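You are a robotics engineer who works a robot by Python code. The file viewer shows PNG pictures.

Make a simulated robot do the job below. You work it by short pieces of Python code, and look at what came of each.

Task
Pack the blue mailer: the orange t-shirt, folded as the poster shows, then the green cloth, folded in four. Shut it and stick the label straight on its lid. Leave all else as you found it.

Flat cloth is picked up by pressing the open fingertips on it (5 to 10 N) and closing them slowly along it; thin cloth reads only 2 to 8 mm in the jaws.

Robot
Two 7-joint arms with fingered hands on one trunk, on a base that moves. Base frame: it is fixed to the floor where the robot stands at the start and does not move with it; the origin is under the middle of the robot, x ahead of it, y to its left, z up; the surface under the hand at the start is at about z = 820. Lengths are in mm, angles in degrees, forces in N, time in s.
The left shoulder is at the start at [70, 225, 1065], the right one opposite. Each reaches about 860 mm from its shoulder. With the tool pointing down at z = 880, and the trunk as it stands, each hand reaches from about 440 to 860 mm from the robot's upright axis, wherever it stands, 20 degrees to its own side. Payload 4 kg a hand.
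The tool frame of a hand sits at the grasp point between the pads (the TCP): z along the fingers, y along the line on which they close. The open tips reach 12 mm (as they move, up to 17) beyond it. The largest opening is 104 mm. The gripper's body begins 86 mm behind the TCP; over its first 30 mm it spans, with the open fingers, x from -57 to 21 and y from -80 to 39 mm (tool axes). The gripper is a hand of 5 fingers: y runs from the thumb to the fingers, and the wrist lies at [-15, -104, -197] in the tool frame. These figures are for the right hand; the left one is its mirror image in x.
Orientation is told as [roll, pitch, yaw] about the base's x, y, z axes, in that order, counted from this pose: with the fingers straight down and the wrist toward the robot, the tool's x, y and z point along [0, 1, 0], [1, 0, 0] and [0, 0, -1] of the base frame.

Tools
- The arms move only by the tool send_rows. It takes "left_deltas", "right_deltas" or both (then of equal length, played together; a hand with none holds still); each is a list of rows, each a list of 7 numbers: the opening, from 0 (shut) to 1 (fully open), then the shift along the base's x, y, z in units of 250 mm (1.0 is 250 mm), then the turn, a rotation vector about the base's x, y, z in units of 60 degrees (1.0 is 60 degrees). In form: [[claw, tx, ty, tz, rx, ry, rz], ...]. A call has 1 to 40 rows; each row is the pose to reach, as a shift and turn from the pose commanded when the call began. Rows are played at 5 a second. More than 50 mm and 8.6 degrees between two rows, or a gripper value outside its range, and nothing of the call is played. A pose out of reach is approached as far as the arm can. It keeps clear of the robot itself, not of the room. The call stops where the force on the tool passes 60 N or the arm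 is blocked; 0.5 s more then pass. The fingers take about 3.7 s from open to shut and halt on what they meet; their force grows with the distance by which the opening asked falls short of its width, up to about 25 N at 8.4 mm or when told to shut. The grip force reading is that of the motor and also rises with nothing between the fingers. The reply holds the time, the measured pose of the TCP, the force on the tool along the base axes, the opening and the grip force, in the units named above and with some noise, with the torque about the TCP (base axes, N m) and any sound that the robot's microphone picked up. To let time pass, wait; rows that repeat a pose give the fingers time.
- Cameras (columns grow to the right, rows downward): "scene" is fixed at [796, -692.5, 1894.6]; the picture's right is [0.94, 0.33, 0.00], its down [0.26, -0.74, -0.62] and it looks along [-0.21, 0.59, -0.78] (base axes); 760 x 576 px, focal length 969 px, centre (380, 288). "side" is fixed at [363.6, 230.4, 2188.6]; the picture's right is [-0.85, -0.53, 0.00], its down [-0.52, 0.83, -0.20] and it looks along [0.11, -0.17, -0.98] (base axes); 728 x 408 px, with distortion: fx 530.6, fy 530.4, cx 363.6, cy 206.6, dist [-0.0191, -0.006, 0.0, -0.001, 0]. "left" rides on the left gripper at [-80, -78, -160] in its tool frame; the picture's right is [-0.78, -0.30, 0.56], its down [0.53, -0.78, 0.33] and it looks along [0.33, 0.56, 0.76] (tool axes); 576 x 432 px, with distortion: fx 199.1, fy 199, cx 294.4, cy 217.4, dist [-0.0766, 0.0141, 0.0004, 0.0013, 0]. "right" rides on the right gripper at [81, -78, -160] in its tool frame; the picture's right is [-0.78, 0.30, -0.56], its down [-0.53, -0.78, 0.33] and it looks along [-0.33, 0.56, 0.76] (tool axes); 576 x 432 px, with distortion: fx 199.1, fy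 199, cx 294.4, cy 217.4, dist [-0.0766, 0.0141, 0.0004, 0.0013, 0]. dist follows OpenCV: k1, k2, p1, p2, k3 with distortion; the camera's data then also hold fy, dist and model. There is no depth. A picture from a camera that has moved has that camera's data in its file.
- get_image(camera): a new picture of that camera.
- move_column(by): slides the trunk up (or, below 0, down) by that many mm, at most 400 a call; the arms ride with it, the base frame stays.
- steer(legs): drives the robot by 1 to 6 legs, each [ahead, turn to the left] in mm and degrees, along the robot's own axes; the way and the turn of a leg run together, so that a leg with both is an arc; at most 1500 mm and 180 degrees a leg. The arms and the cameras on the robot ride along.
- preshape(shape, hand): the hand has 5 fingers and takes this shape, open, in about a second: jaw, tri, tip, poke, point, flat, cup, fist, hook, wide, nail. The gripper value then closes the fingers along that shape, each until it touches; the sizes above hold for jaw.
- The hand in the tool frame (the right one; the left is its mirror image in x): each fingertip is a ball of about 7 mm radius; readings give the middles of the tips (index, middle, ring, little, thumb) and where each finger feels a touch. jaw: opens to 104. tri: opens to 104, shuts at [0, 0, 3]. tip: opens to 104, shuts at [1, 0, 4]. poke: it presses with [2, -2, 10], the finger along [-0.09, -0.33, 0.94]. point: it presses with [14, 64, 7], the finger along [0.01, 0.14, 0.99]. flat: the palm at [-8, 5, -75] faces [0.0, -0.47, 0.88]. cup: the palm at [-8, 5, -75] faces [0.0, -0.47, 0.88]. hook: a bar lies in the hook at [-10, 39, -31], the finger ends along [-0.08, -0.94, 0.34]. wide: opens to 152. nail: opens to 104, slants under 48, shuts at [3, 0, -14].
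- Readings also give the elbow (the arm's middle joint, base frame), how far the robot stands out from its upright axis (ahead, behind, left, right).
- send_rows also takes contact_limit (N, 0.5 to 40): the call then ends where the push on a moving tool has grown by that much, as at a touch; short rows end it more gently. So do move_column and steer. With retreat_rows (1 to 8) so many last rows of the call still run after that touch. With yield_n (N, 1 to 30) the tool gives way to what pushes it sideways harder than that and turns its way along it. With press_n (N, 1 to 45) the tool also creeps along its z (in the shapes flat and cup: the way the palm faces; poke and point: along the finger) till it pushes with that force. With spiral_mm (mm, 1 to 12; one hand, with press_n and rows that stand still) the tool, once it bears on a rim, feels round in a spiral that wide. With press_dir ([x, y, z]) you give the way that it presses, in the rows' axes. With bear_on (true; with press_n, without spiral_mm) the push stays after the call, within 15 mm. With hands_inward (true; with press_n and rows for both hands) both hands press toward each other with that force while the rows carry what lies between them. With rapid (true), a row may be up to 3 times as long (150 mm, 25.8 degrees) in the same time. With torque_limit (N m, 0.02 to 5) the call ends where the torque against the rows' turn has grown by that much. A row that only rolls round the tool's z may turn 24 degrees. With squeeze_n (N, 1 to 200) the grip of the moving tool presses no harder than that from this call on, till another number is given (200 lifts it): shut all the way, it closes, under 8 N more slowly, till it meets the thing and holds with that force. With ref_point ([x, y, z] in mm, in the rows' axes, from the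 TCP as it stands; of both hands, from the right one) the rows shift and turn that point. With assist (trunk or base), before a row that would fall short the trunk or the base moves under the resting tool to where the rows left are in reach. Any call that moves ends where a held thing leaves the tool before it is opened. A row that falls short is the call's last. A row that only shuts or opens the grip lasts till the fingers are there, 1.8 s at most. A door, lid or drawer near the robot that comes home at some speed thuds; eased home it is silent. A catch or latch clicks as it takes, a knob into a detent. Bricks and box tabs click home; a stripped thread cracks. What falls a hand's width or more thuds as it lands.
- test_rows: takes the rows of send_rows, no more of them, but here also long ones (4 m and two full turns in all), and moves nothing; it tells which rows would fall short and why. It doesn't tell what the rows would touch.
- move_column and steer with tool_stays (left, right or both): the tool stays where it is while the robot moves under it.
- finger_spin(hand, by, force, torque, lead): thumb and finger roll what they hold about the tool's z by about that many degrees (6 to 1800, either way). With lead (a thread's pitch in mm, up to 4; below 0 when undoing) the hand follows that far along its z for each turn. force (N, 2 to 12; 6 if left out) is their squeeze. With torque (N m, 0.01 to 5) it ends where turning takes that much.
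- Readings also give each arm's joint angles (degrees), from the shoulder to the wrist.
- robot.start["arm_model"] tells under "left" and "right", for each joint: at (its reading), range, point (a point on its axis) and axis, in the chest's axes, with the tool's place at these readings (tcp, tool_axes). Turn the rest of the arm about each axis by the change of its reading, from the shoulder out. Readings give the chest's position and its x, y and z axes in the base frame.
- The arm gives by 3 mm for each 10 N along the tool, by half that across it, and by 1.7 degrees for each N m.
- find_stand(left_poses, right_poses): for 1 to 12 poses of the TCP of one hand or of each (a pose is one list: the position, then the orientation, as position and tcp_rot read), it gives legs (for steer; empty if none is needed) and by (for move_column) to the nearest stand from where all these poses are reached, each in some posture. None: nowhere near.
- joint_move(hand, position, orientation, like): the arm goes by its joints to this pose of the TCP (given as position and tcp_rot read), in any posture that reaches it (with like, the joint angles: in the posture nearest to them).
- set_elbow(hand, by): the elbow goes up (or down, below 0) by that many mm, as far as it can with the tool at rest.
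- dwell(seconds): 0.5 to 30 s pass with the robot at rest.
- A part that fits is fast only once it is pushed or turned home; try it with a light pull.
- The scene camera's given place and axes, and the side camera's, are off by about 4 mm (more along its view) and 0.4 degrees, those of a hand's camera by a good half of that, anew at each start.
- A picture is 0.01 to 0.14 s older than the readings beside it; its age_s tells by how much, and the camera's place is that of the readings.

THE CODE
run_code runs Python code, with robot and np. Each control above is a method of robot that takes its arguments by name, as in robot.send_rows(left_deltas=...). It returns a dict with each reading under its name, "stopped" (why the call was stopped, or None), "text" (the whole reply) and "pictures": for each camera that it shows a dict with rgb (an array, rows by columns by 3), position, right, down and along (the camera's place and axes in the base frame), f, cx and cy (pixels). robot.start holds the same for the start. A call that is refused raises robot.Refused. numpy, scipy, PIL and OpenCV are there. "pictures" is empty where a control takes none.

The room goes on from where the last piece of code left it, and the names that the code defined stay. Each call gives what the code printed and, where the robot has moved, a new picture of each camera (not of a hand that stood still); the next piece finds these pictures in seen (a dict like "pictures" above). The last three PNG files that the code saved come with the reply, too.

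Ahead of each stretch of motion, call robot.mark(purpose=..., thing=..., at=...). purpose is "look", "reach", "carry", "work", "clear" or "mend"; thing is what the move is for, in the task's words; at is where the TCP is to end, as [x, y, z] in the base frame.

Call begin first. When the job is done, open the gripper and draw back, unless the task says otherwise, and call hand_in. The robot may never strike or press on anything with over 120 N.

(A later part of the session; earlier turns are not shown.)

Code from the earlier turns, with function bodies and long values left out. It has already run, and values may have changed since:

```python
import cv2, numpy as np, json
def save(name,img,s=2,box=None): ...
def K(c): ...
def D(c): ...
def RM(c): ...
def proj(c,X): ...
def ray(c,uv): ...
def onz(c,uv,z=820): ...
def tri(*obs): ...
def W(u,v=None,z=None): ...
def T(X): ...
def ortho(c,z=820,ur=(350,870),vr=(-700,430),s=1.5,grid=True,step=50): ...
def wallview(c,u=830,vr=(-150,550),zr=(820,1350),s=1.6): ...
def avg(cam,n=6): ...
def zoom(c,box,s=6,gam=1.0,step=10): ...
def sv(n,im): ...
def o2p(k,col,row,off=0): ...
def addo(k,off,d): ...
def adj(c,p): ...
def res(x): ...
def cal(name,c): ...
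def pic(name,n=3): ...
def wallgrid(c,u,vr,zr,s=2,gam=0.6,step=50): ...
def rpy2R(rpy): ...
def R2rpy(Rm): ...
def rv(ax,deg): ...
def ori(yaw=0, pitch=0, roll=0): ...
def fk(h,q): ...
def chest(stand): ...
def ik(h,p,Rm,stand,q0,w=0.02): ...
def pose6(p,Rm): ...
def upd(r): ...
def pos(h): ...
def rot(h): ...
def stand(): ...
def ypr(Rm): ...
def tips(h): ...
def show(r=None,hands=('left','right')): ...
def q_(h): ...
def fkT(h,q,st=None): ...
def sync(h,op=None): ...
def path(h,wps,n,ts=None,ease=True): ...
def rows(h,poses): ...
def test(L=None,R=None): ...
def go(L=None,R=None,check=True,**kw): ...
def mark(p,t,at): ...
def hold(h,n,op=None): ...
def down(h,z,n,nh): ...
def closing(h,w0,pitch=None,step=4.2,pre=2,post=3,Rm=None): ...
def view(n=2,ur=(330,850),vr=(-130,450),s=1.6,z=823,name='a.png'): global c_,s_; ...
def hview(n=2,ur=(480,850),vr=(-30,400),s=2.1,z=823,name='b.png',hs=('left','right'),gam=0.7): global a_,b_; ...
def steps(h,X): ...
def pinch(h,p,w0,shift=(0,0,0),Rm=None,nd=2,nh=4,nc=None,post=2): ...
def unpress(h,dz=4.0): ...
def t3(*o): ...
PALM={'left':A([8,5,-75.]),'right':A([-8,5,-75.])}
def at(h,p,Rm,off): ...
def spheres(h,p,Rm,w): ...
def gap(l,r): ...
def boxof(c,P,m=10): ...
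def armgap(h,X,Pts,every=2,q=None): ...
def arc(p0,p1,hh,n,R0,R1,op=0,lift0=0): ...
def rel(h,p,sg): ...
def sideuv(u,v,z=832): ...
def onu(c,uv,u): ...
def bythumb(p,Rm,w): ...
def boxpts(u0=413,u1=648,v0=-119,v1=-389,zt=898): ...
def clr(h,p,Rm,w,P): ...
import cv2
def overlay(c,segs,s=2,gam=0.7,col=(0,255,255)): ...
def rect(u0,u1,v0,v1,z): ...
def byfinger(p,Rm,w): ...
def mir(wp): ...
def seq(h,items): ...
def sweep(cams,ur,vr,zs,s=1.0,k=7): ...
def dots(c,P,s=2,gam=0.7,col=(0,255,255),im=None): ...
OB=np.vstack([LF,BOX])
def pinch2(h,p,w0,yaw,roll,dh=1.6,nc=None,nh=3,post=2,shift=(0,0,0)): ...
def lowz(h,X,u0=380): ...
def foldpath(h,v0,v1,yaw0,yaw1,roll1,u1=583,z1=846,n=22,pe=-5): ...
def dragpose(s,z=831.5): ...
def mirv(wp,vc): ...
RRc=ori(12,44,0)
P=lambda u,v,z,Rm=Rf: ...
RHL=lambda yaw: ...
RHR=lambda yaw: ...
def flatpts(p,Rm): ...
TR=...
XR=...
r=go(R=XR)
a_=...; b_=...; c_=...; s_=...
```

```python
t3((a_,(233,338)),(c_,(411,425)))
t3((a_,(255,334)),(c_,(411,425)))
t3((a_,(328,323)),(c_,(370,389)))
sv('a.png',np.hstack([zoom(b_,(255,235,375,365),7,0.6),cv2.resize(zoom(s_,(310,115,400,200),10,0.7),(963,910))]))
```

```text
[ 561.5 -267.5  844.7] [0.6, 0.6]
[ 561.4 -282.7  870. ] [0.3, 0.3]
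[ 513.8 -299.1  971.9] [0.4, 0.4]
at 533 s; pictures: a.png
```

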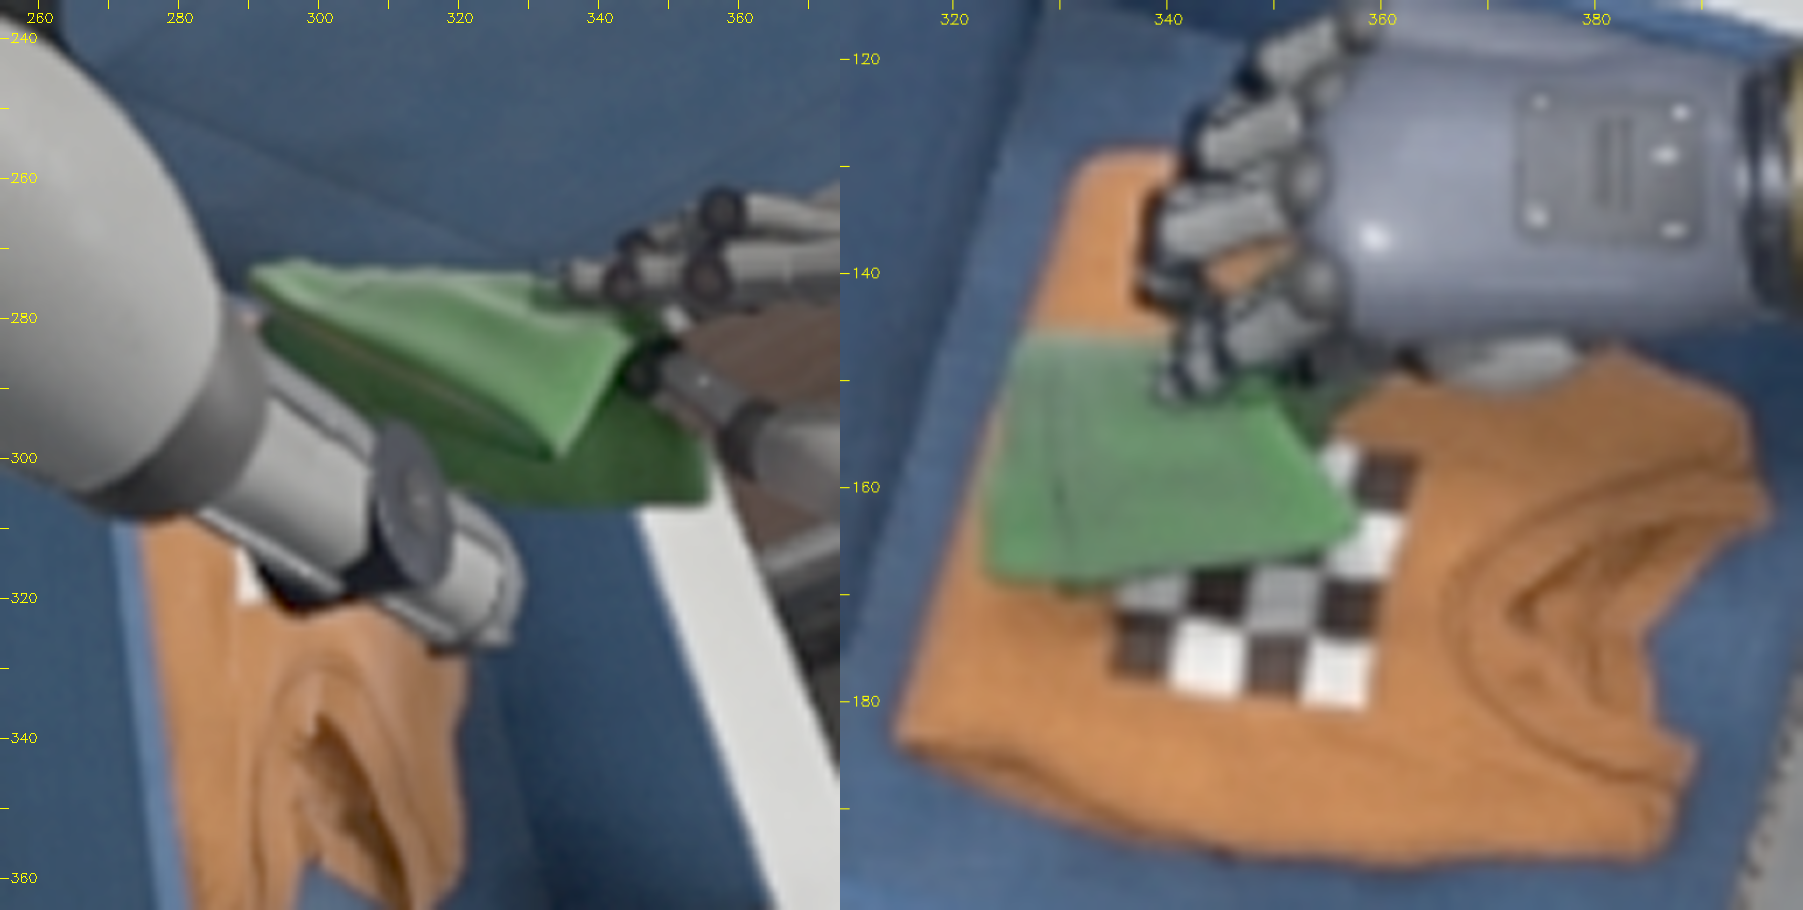

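```python
XR=path('right',[((575,-268,990),ori(13,38,0),0),((590,-288,984),ori(11,38,0),0),((588,-287,970),ori(11,38,0),0),((564,-276,958),ori(11,38,0),0),((535,-263,938),ori(11,36,0),0),((513,-252,910),ori(12,31,0),0),((502,-246,884),ori(12,24,0),0)],20)
print(steps('right',XR),[clr('right',x[0],x[1],0,OB)[0] for x in XR])
mark('carry','green cloth',XR[-1][0])
r=go(R=XR)
if r:
    a_=pic('right',3);b_=pic('left',3);c_=pic('scene',2);s_=pic('side',2)
    sv('a.png',np.hstack([zoom(c_,(290,300,500,520),4,0.7),cv2.resize(zoom(a_,(200,170,360,330),5,0.6),(880,880))]))
    sv('b.png',np.hstack([zoom(b_,(255,255,375,385),7,0.6),cv2.resize(zoom(s_,(310,115,400,200),10,0.7),(963,910))]))
```

```text
(np.float64(14.7), np.float64(1.9)) [65, 61, 56, 51, 43, 39, 41, 47, 60, 71, 73, 63, 54, 45, 37, 31, 26, 21, 18, 16]
test: every row is in reach
t 538.3 stopped: None
  > right joints allow a turn about the tool's z of: [90.0, -90.0]
stand [ -20.9 -374.1    2.9 1146.5]
right [ 502.  -245.9  883.3] ypr [11.9 24.2 -0.1] F [-1.9  2.1 -0.4] w 0.0 g 25.4 elbow [ 379. -601. 1057.] q [ 75.   7. -98. 105.  11. -88.  95.]
at 539 s; pictures: scene, right, side, a.png, b.png
```

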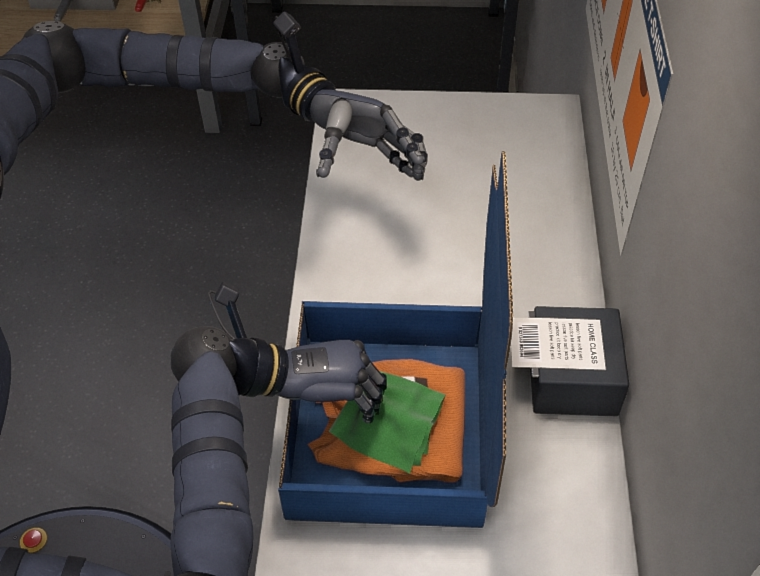

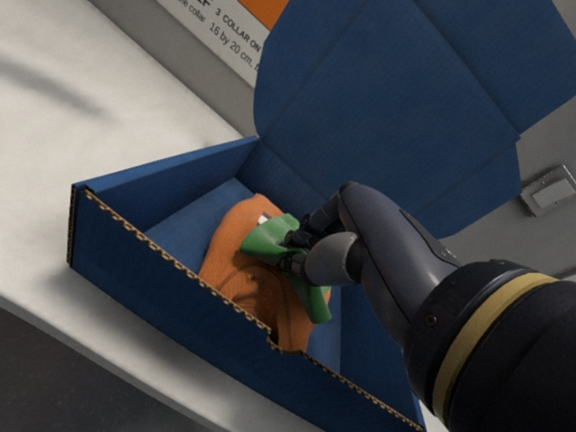

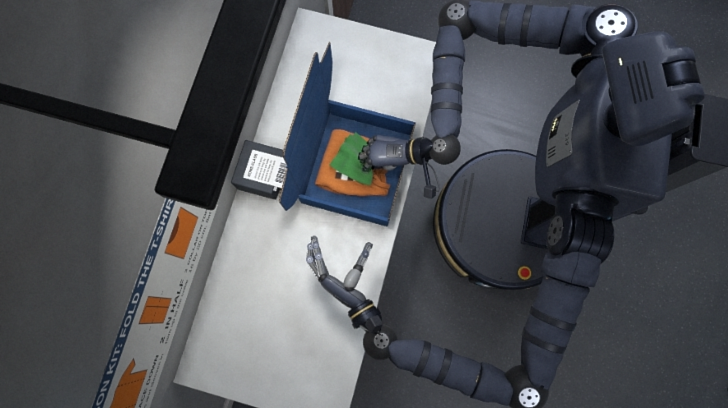

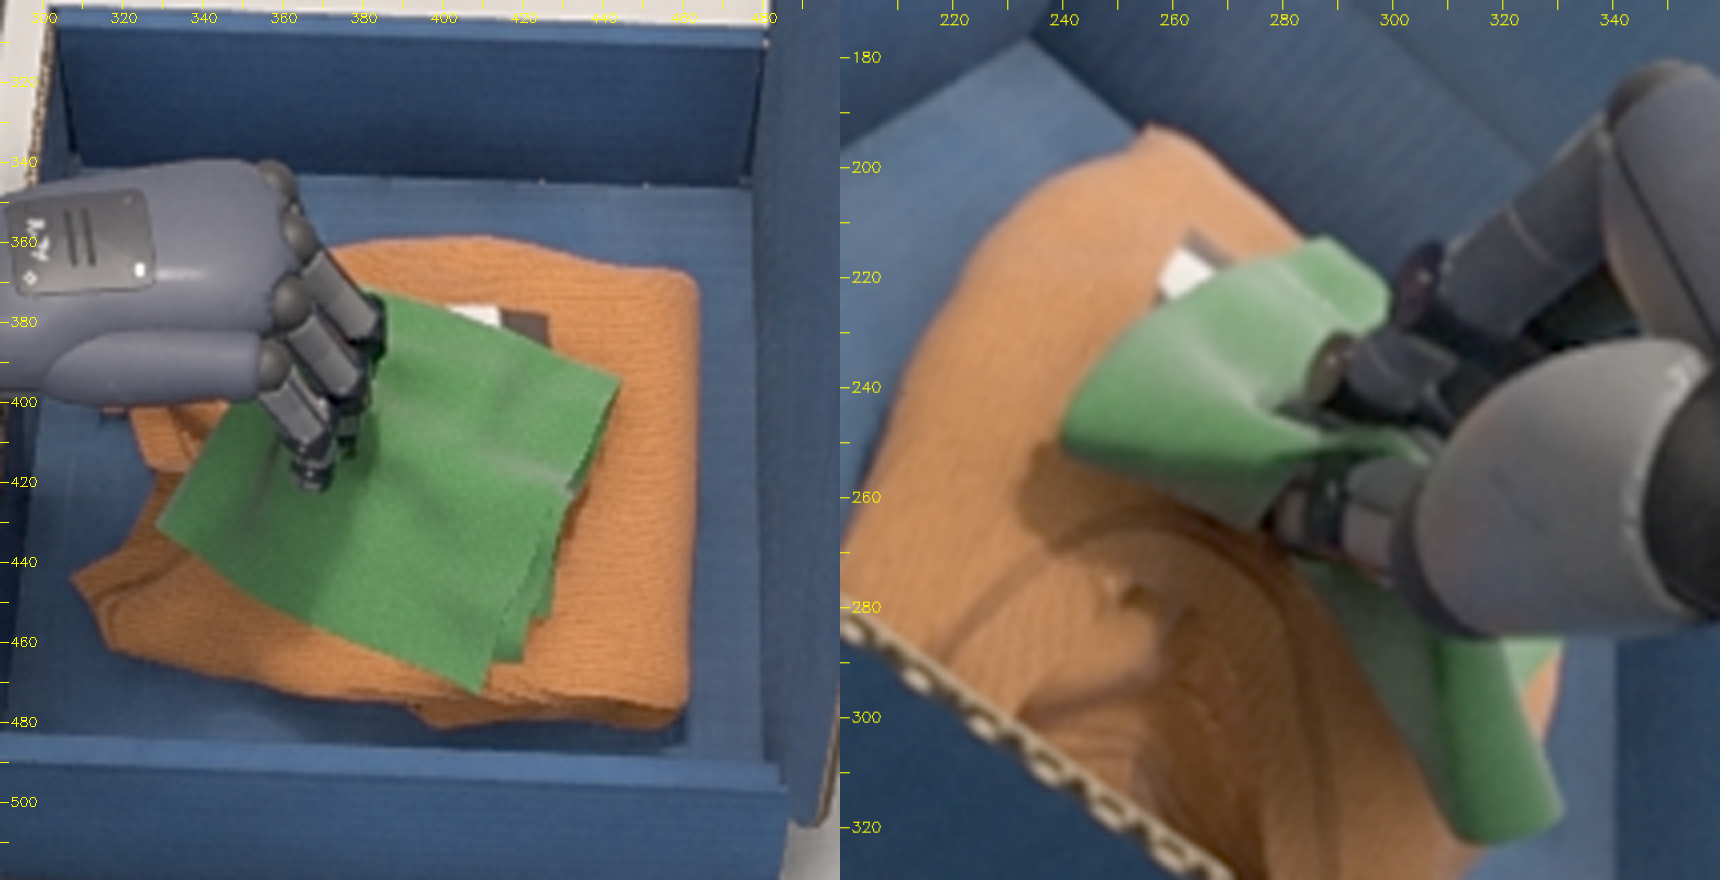

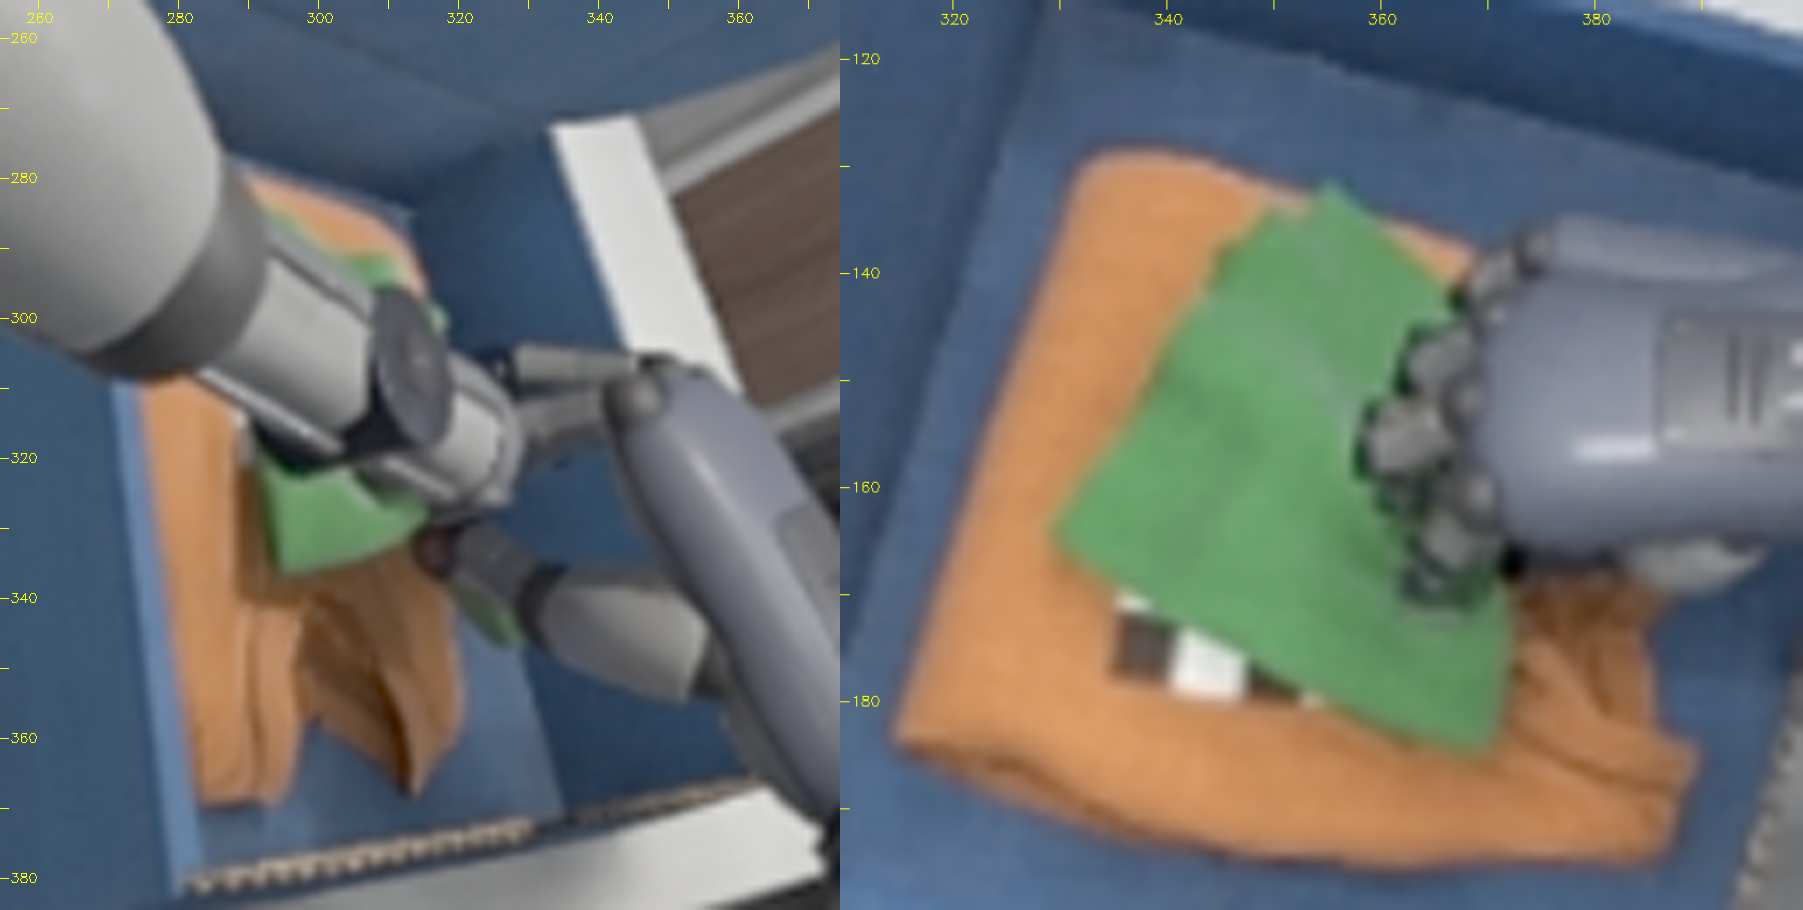

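```python
XR=path('right',[((505,-247,880),ori(28,22,0),0)],5)
wr=[]
for i in range(1,11):
    s=i/10
    wr.append(byfinger((512,-243.5,879-2*s),ori(28-4*s,22-22*s,0),46*s))
for dz,pt in((4,0),(16,0),(38,3),(62,6),(78,8)):
    wr.append(byfinger((512,-243.5-dz*0.3,877+dz),ori(24,pt,0),46))
XR+=seq('right',wr)
print(steps('right',XR),[clr('right',x[0],x[1],x[2]*104,OB)[0] for x in XR])
mark('clear','green cloth',XR[-1][0])
r=go(R=XR)
if r:
    view(3,(390,680),(-410,-100),3,868,name='b.png')
    a_=pic('right',3);b_=pic('left',3)
    sv('a.png',np.hstack([zoom(c_,(290,300,500,520),4,0.7),cv2.resize(zoom(a_,(170,170,330,330),5,0.6),(880,880))]))
```

```text
(np.float64(23.6), np.float64(4.1)) [16, 16, 18, 19, 20, 21, 23, 24, 24, 23, 22, 21, 20, 20, 19, 19, 21, 31, 46, 56]
test: every row is in reach
t 543.2 stopped: None
  > right joints allow a turn about the tool's z of: [110.0, -220.0]
stand [ -20.8 -374.     2.9 1143.3]
right [ 484.7 -278.7  954.5] ypr [24.   8.2  0. ] F [-1.7 -0.   0. ] w 45.6 g 0.0 elbow [ 386. -656. 1142.] q [ 90.  17. -91. 110.  45. -77.  78.]
at 543 s; pictures: scene, right, side, b.png, a.png
```

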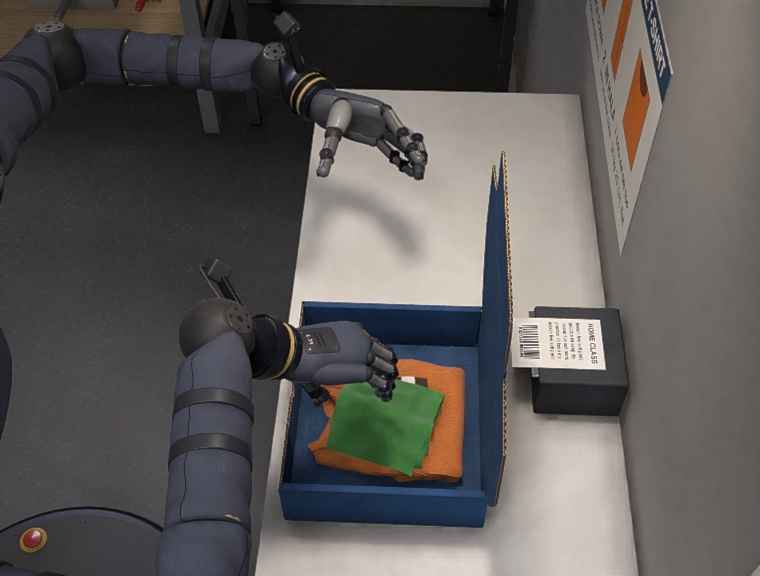

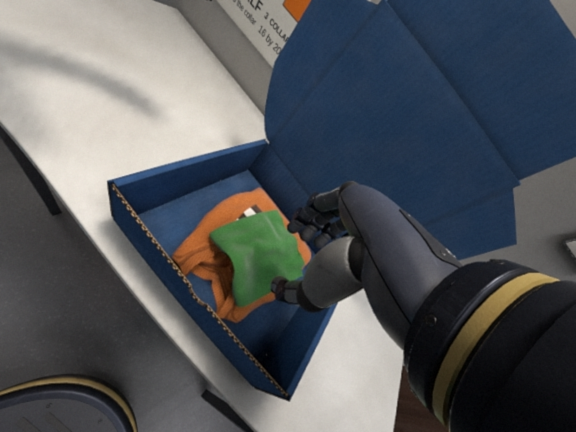

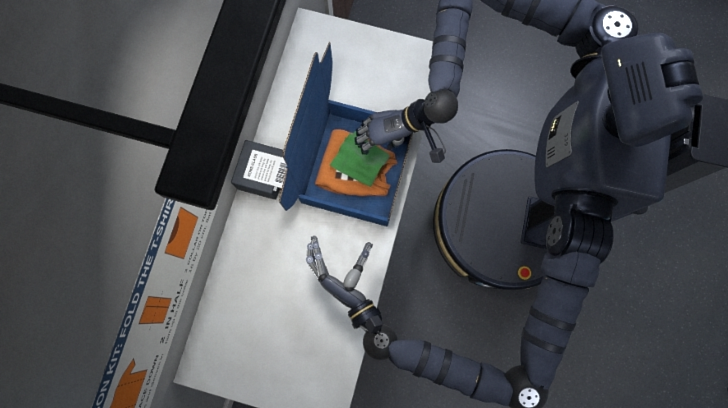

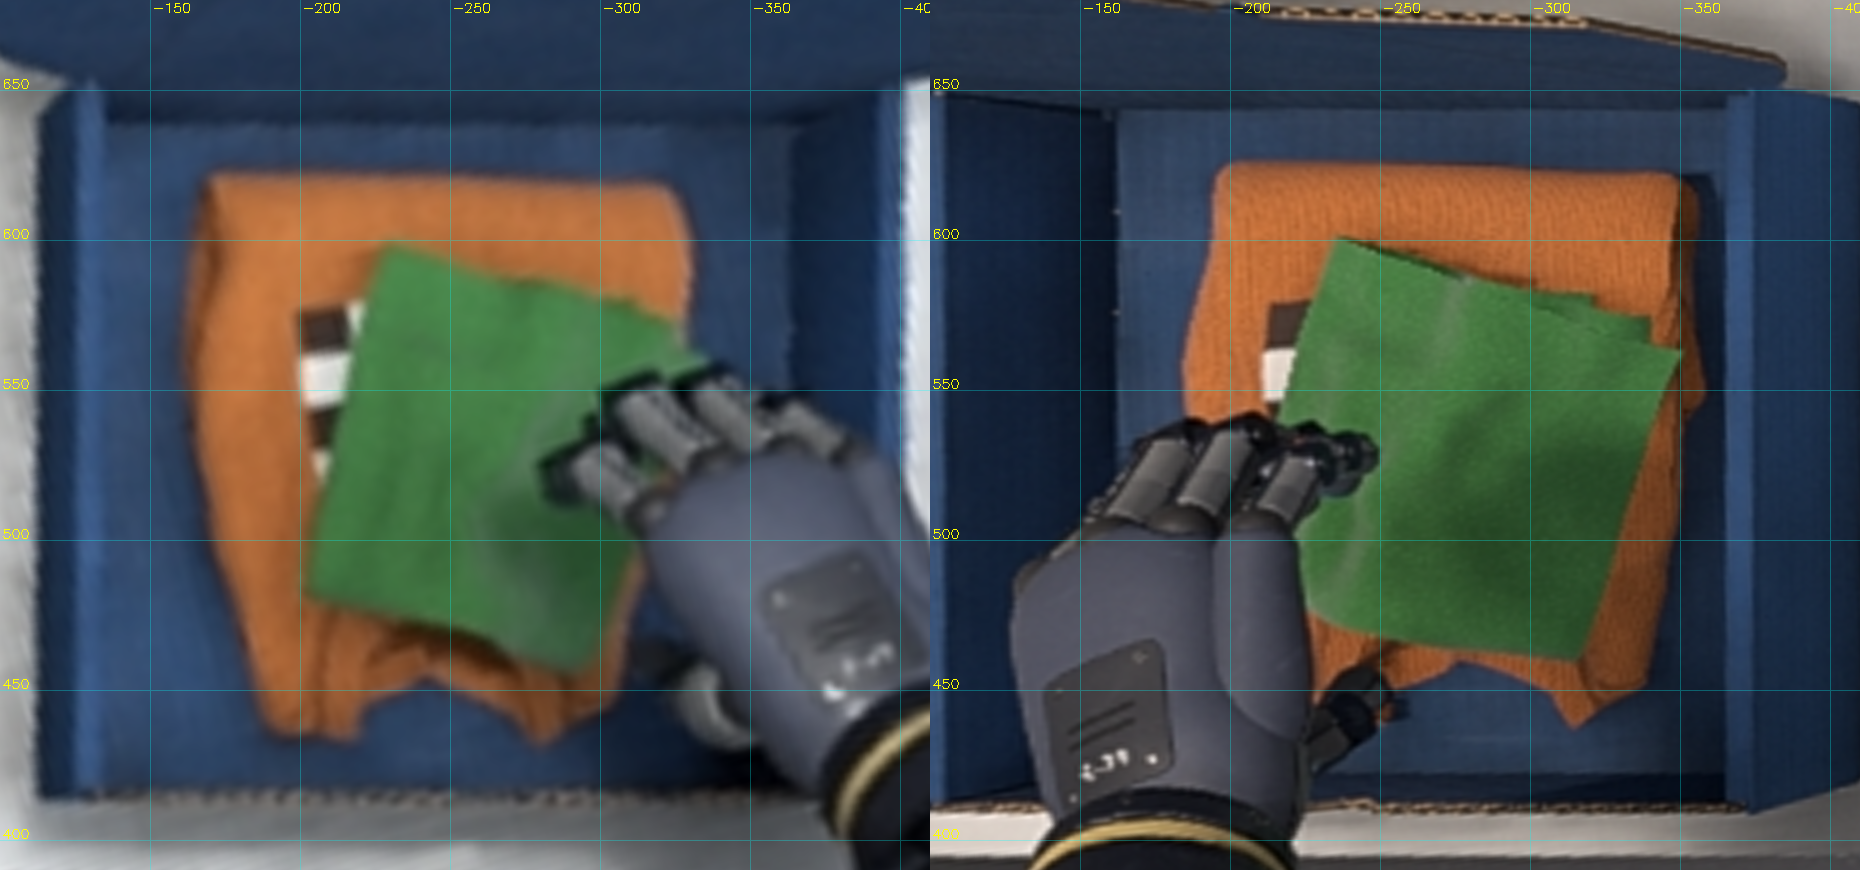

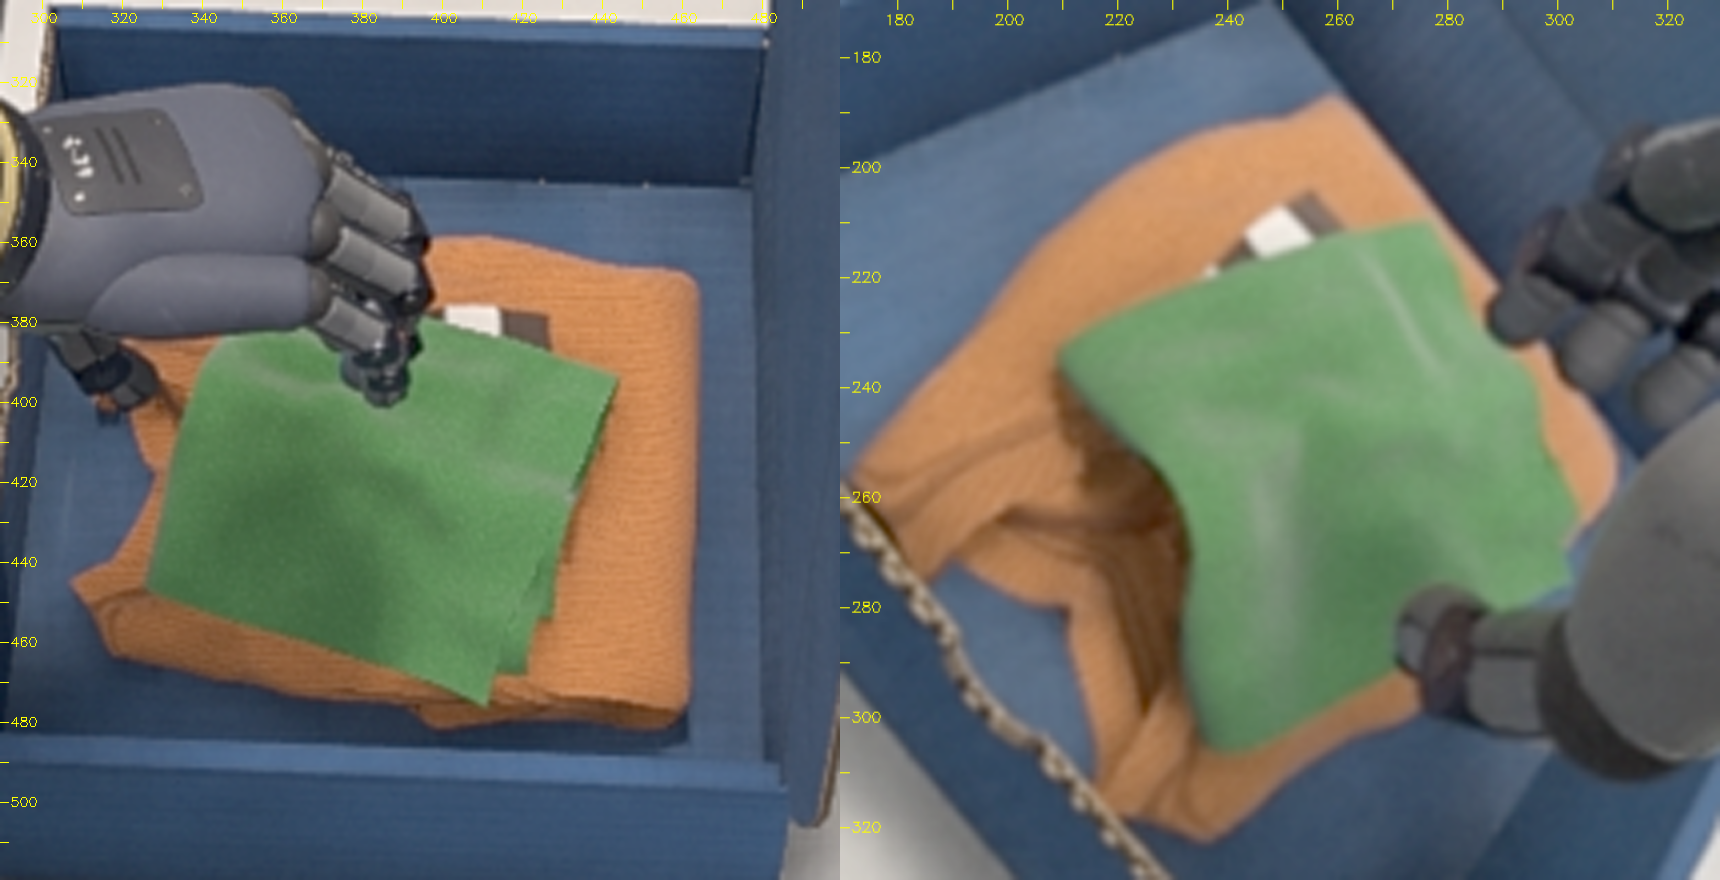

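```python
s_=pic('side',3); c_=pic('scene',3)
sv('a.png',zoom(c_,(0,0,760,576),2,1.0))
sv('b.png',zoom(s_,(0,0,728,408),2,1.0))
```

```text
<lambda> (yaw)
<lambda> (yaw)
at 543 s; pictures: a.png, b.png
```

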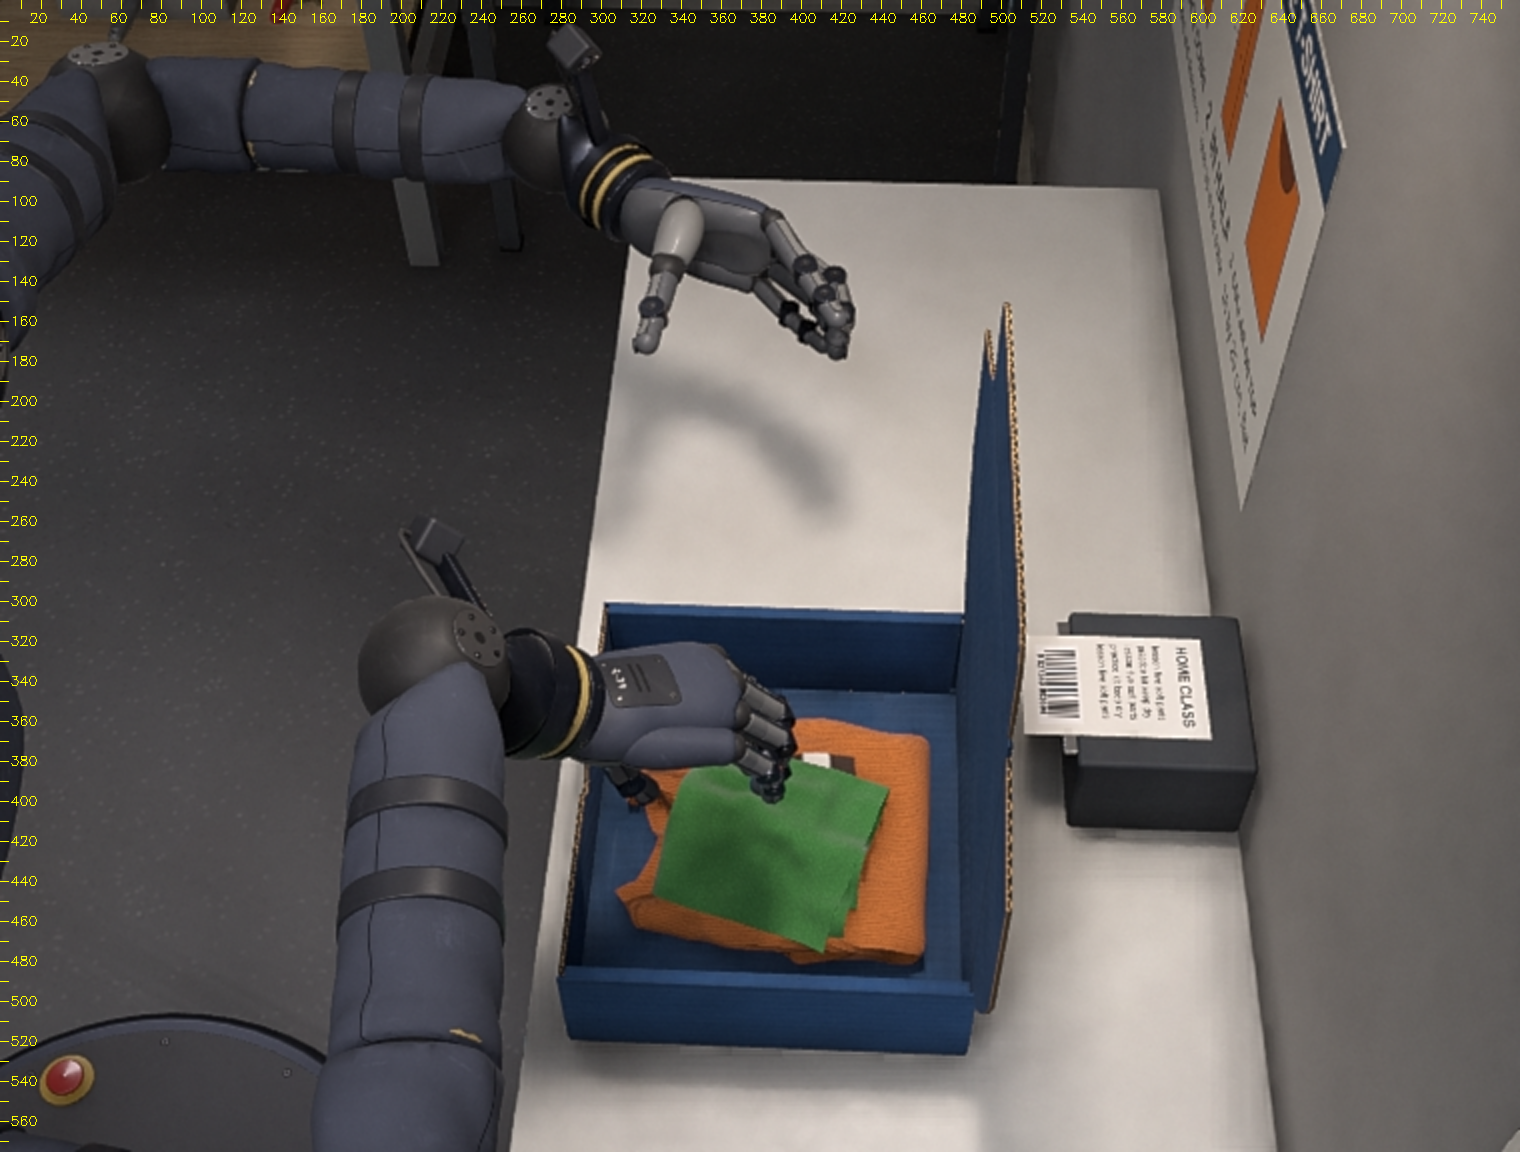

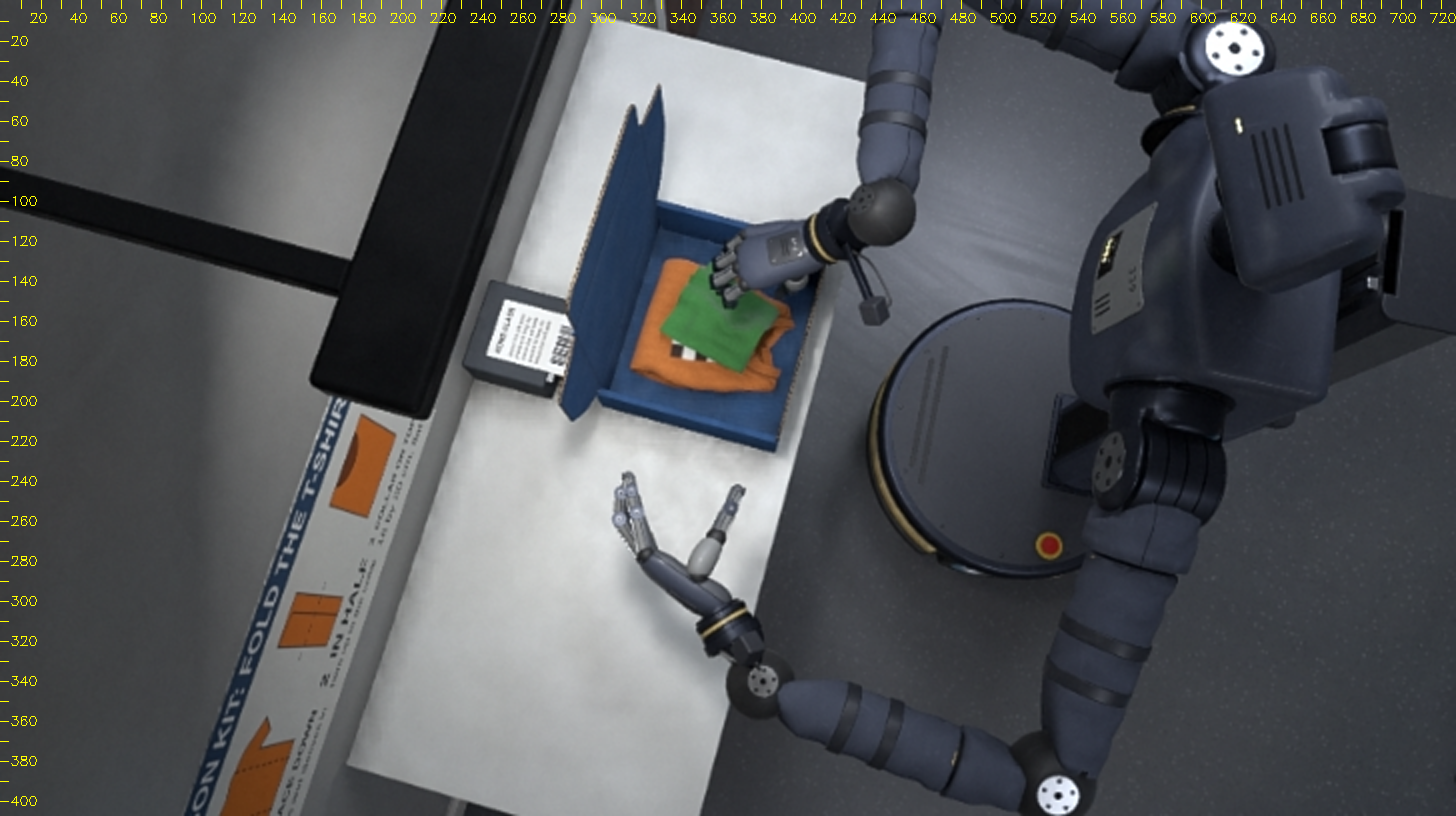

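```python
a_=pic('right',3); b_=pic('left',3)
sv('a.png',zoom(a_,(0,0,576,432),3,0.7,20))
sv('b.png',zoom(b_,(0,0,576,432),3,0.7,20))
print(PALM)
```

```text
{'left': array([  8.,   5., -75.]), 'right': array([ -8.,   5., -75.])}
at 543 s; pictures: a.png, b.png
```

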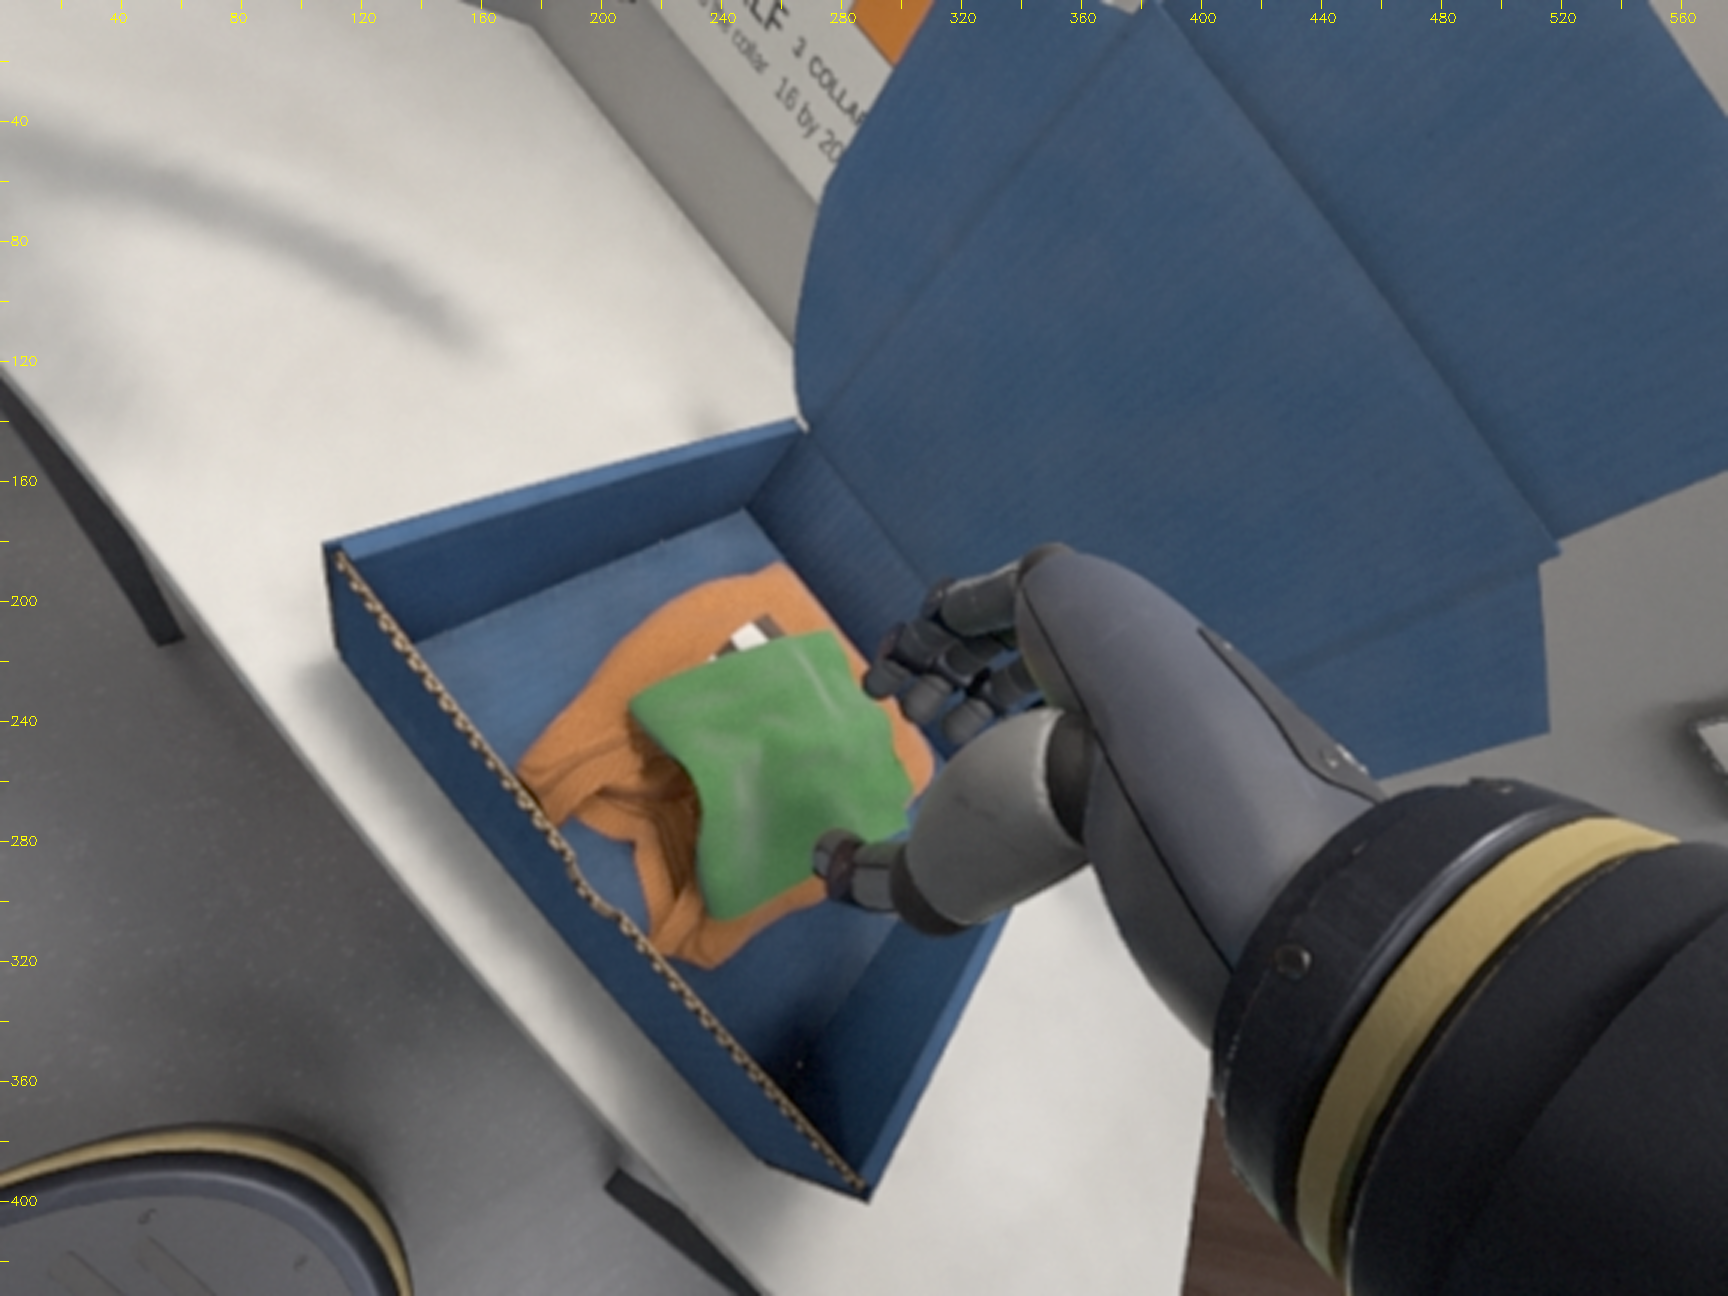

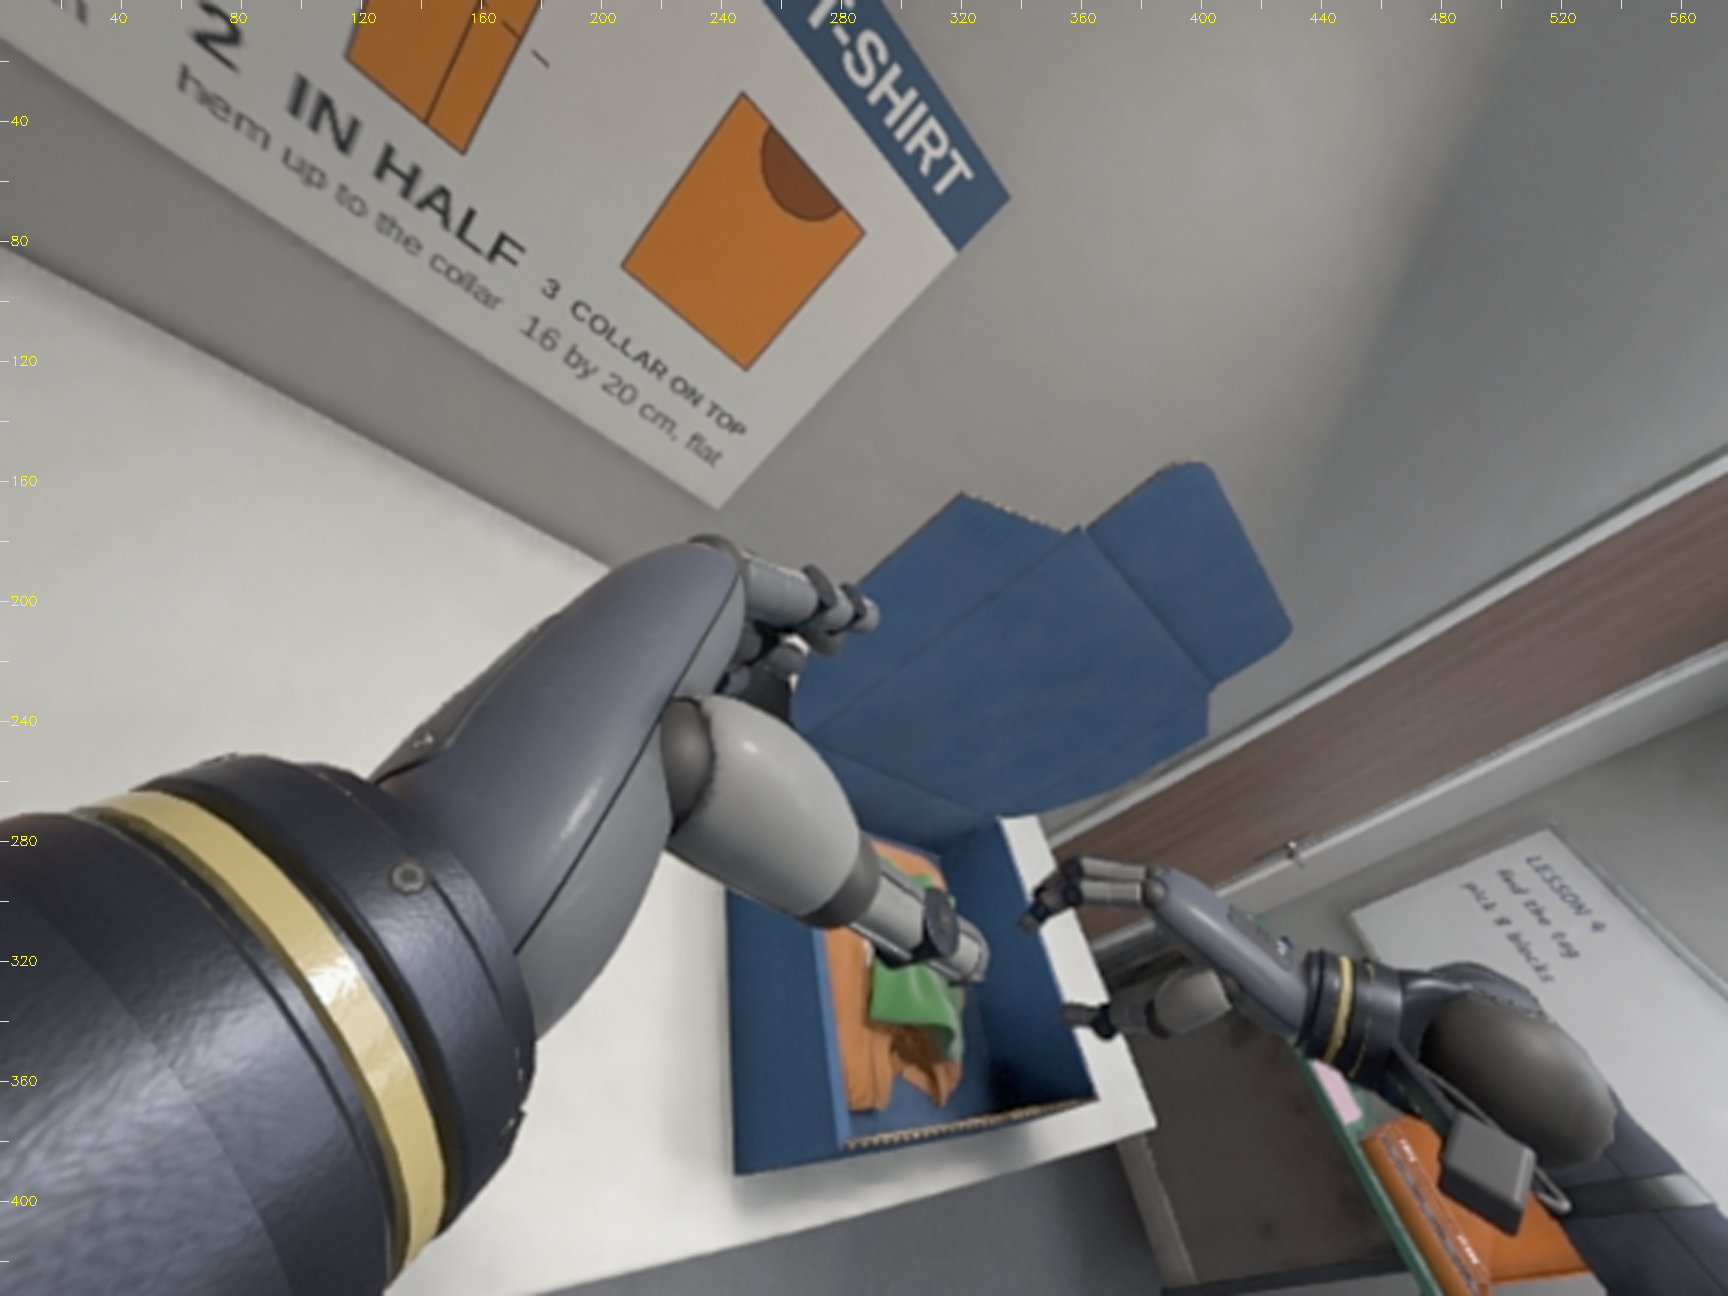

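```python
sv('a.png',zoom(a_,(160,180,330,330),8,0.7,10))
sv('b.png',zoom(b_,(260,270,360,390),10,0.7,10))
sv('c.png',zoom(c_,(290,340,480,500),8,0.7,10))
print(tips('right'))
```

```text
[[ 510.2 -261.9  954.3]
 [ 516.9 -277.3  954.8]
 [ 523.  -290.6  959.7]
 [ 530.9 -305.1  971.1]
 [ 457.7 -290.7  947.3]]
at 543 s; pictures: a.png, b.png, c.png
```

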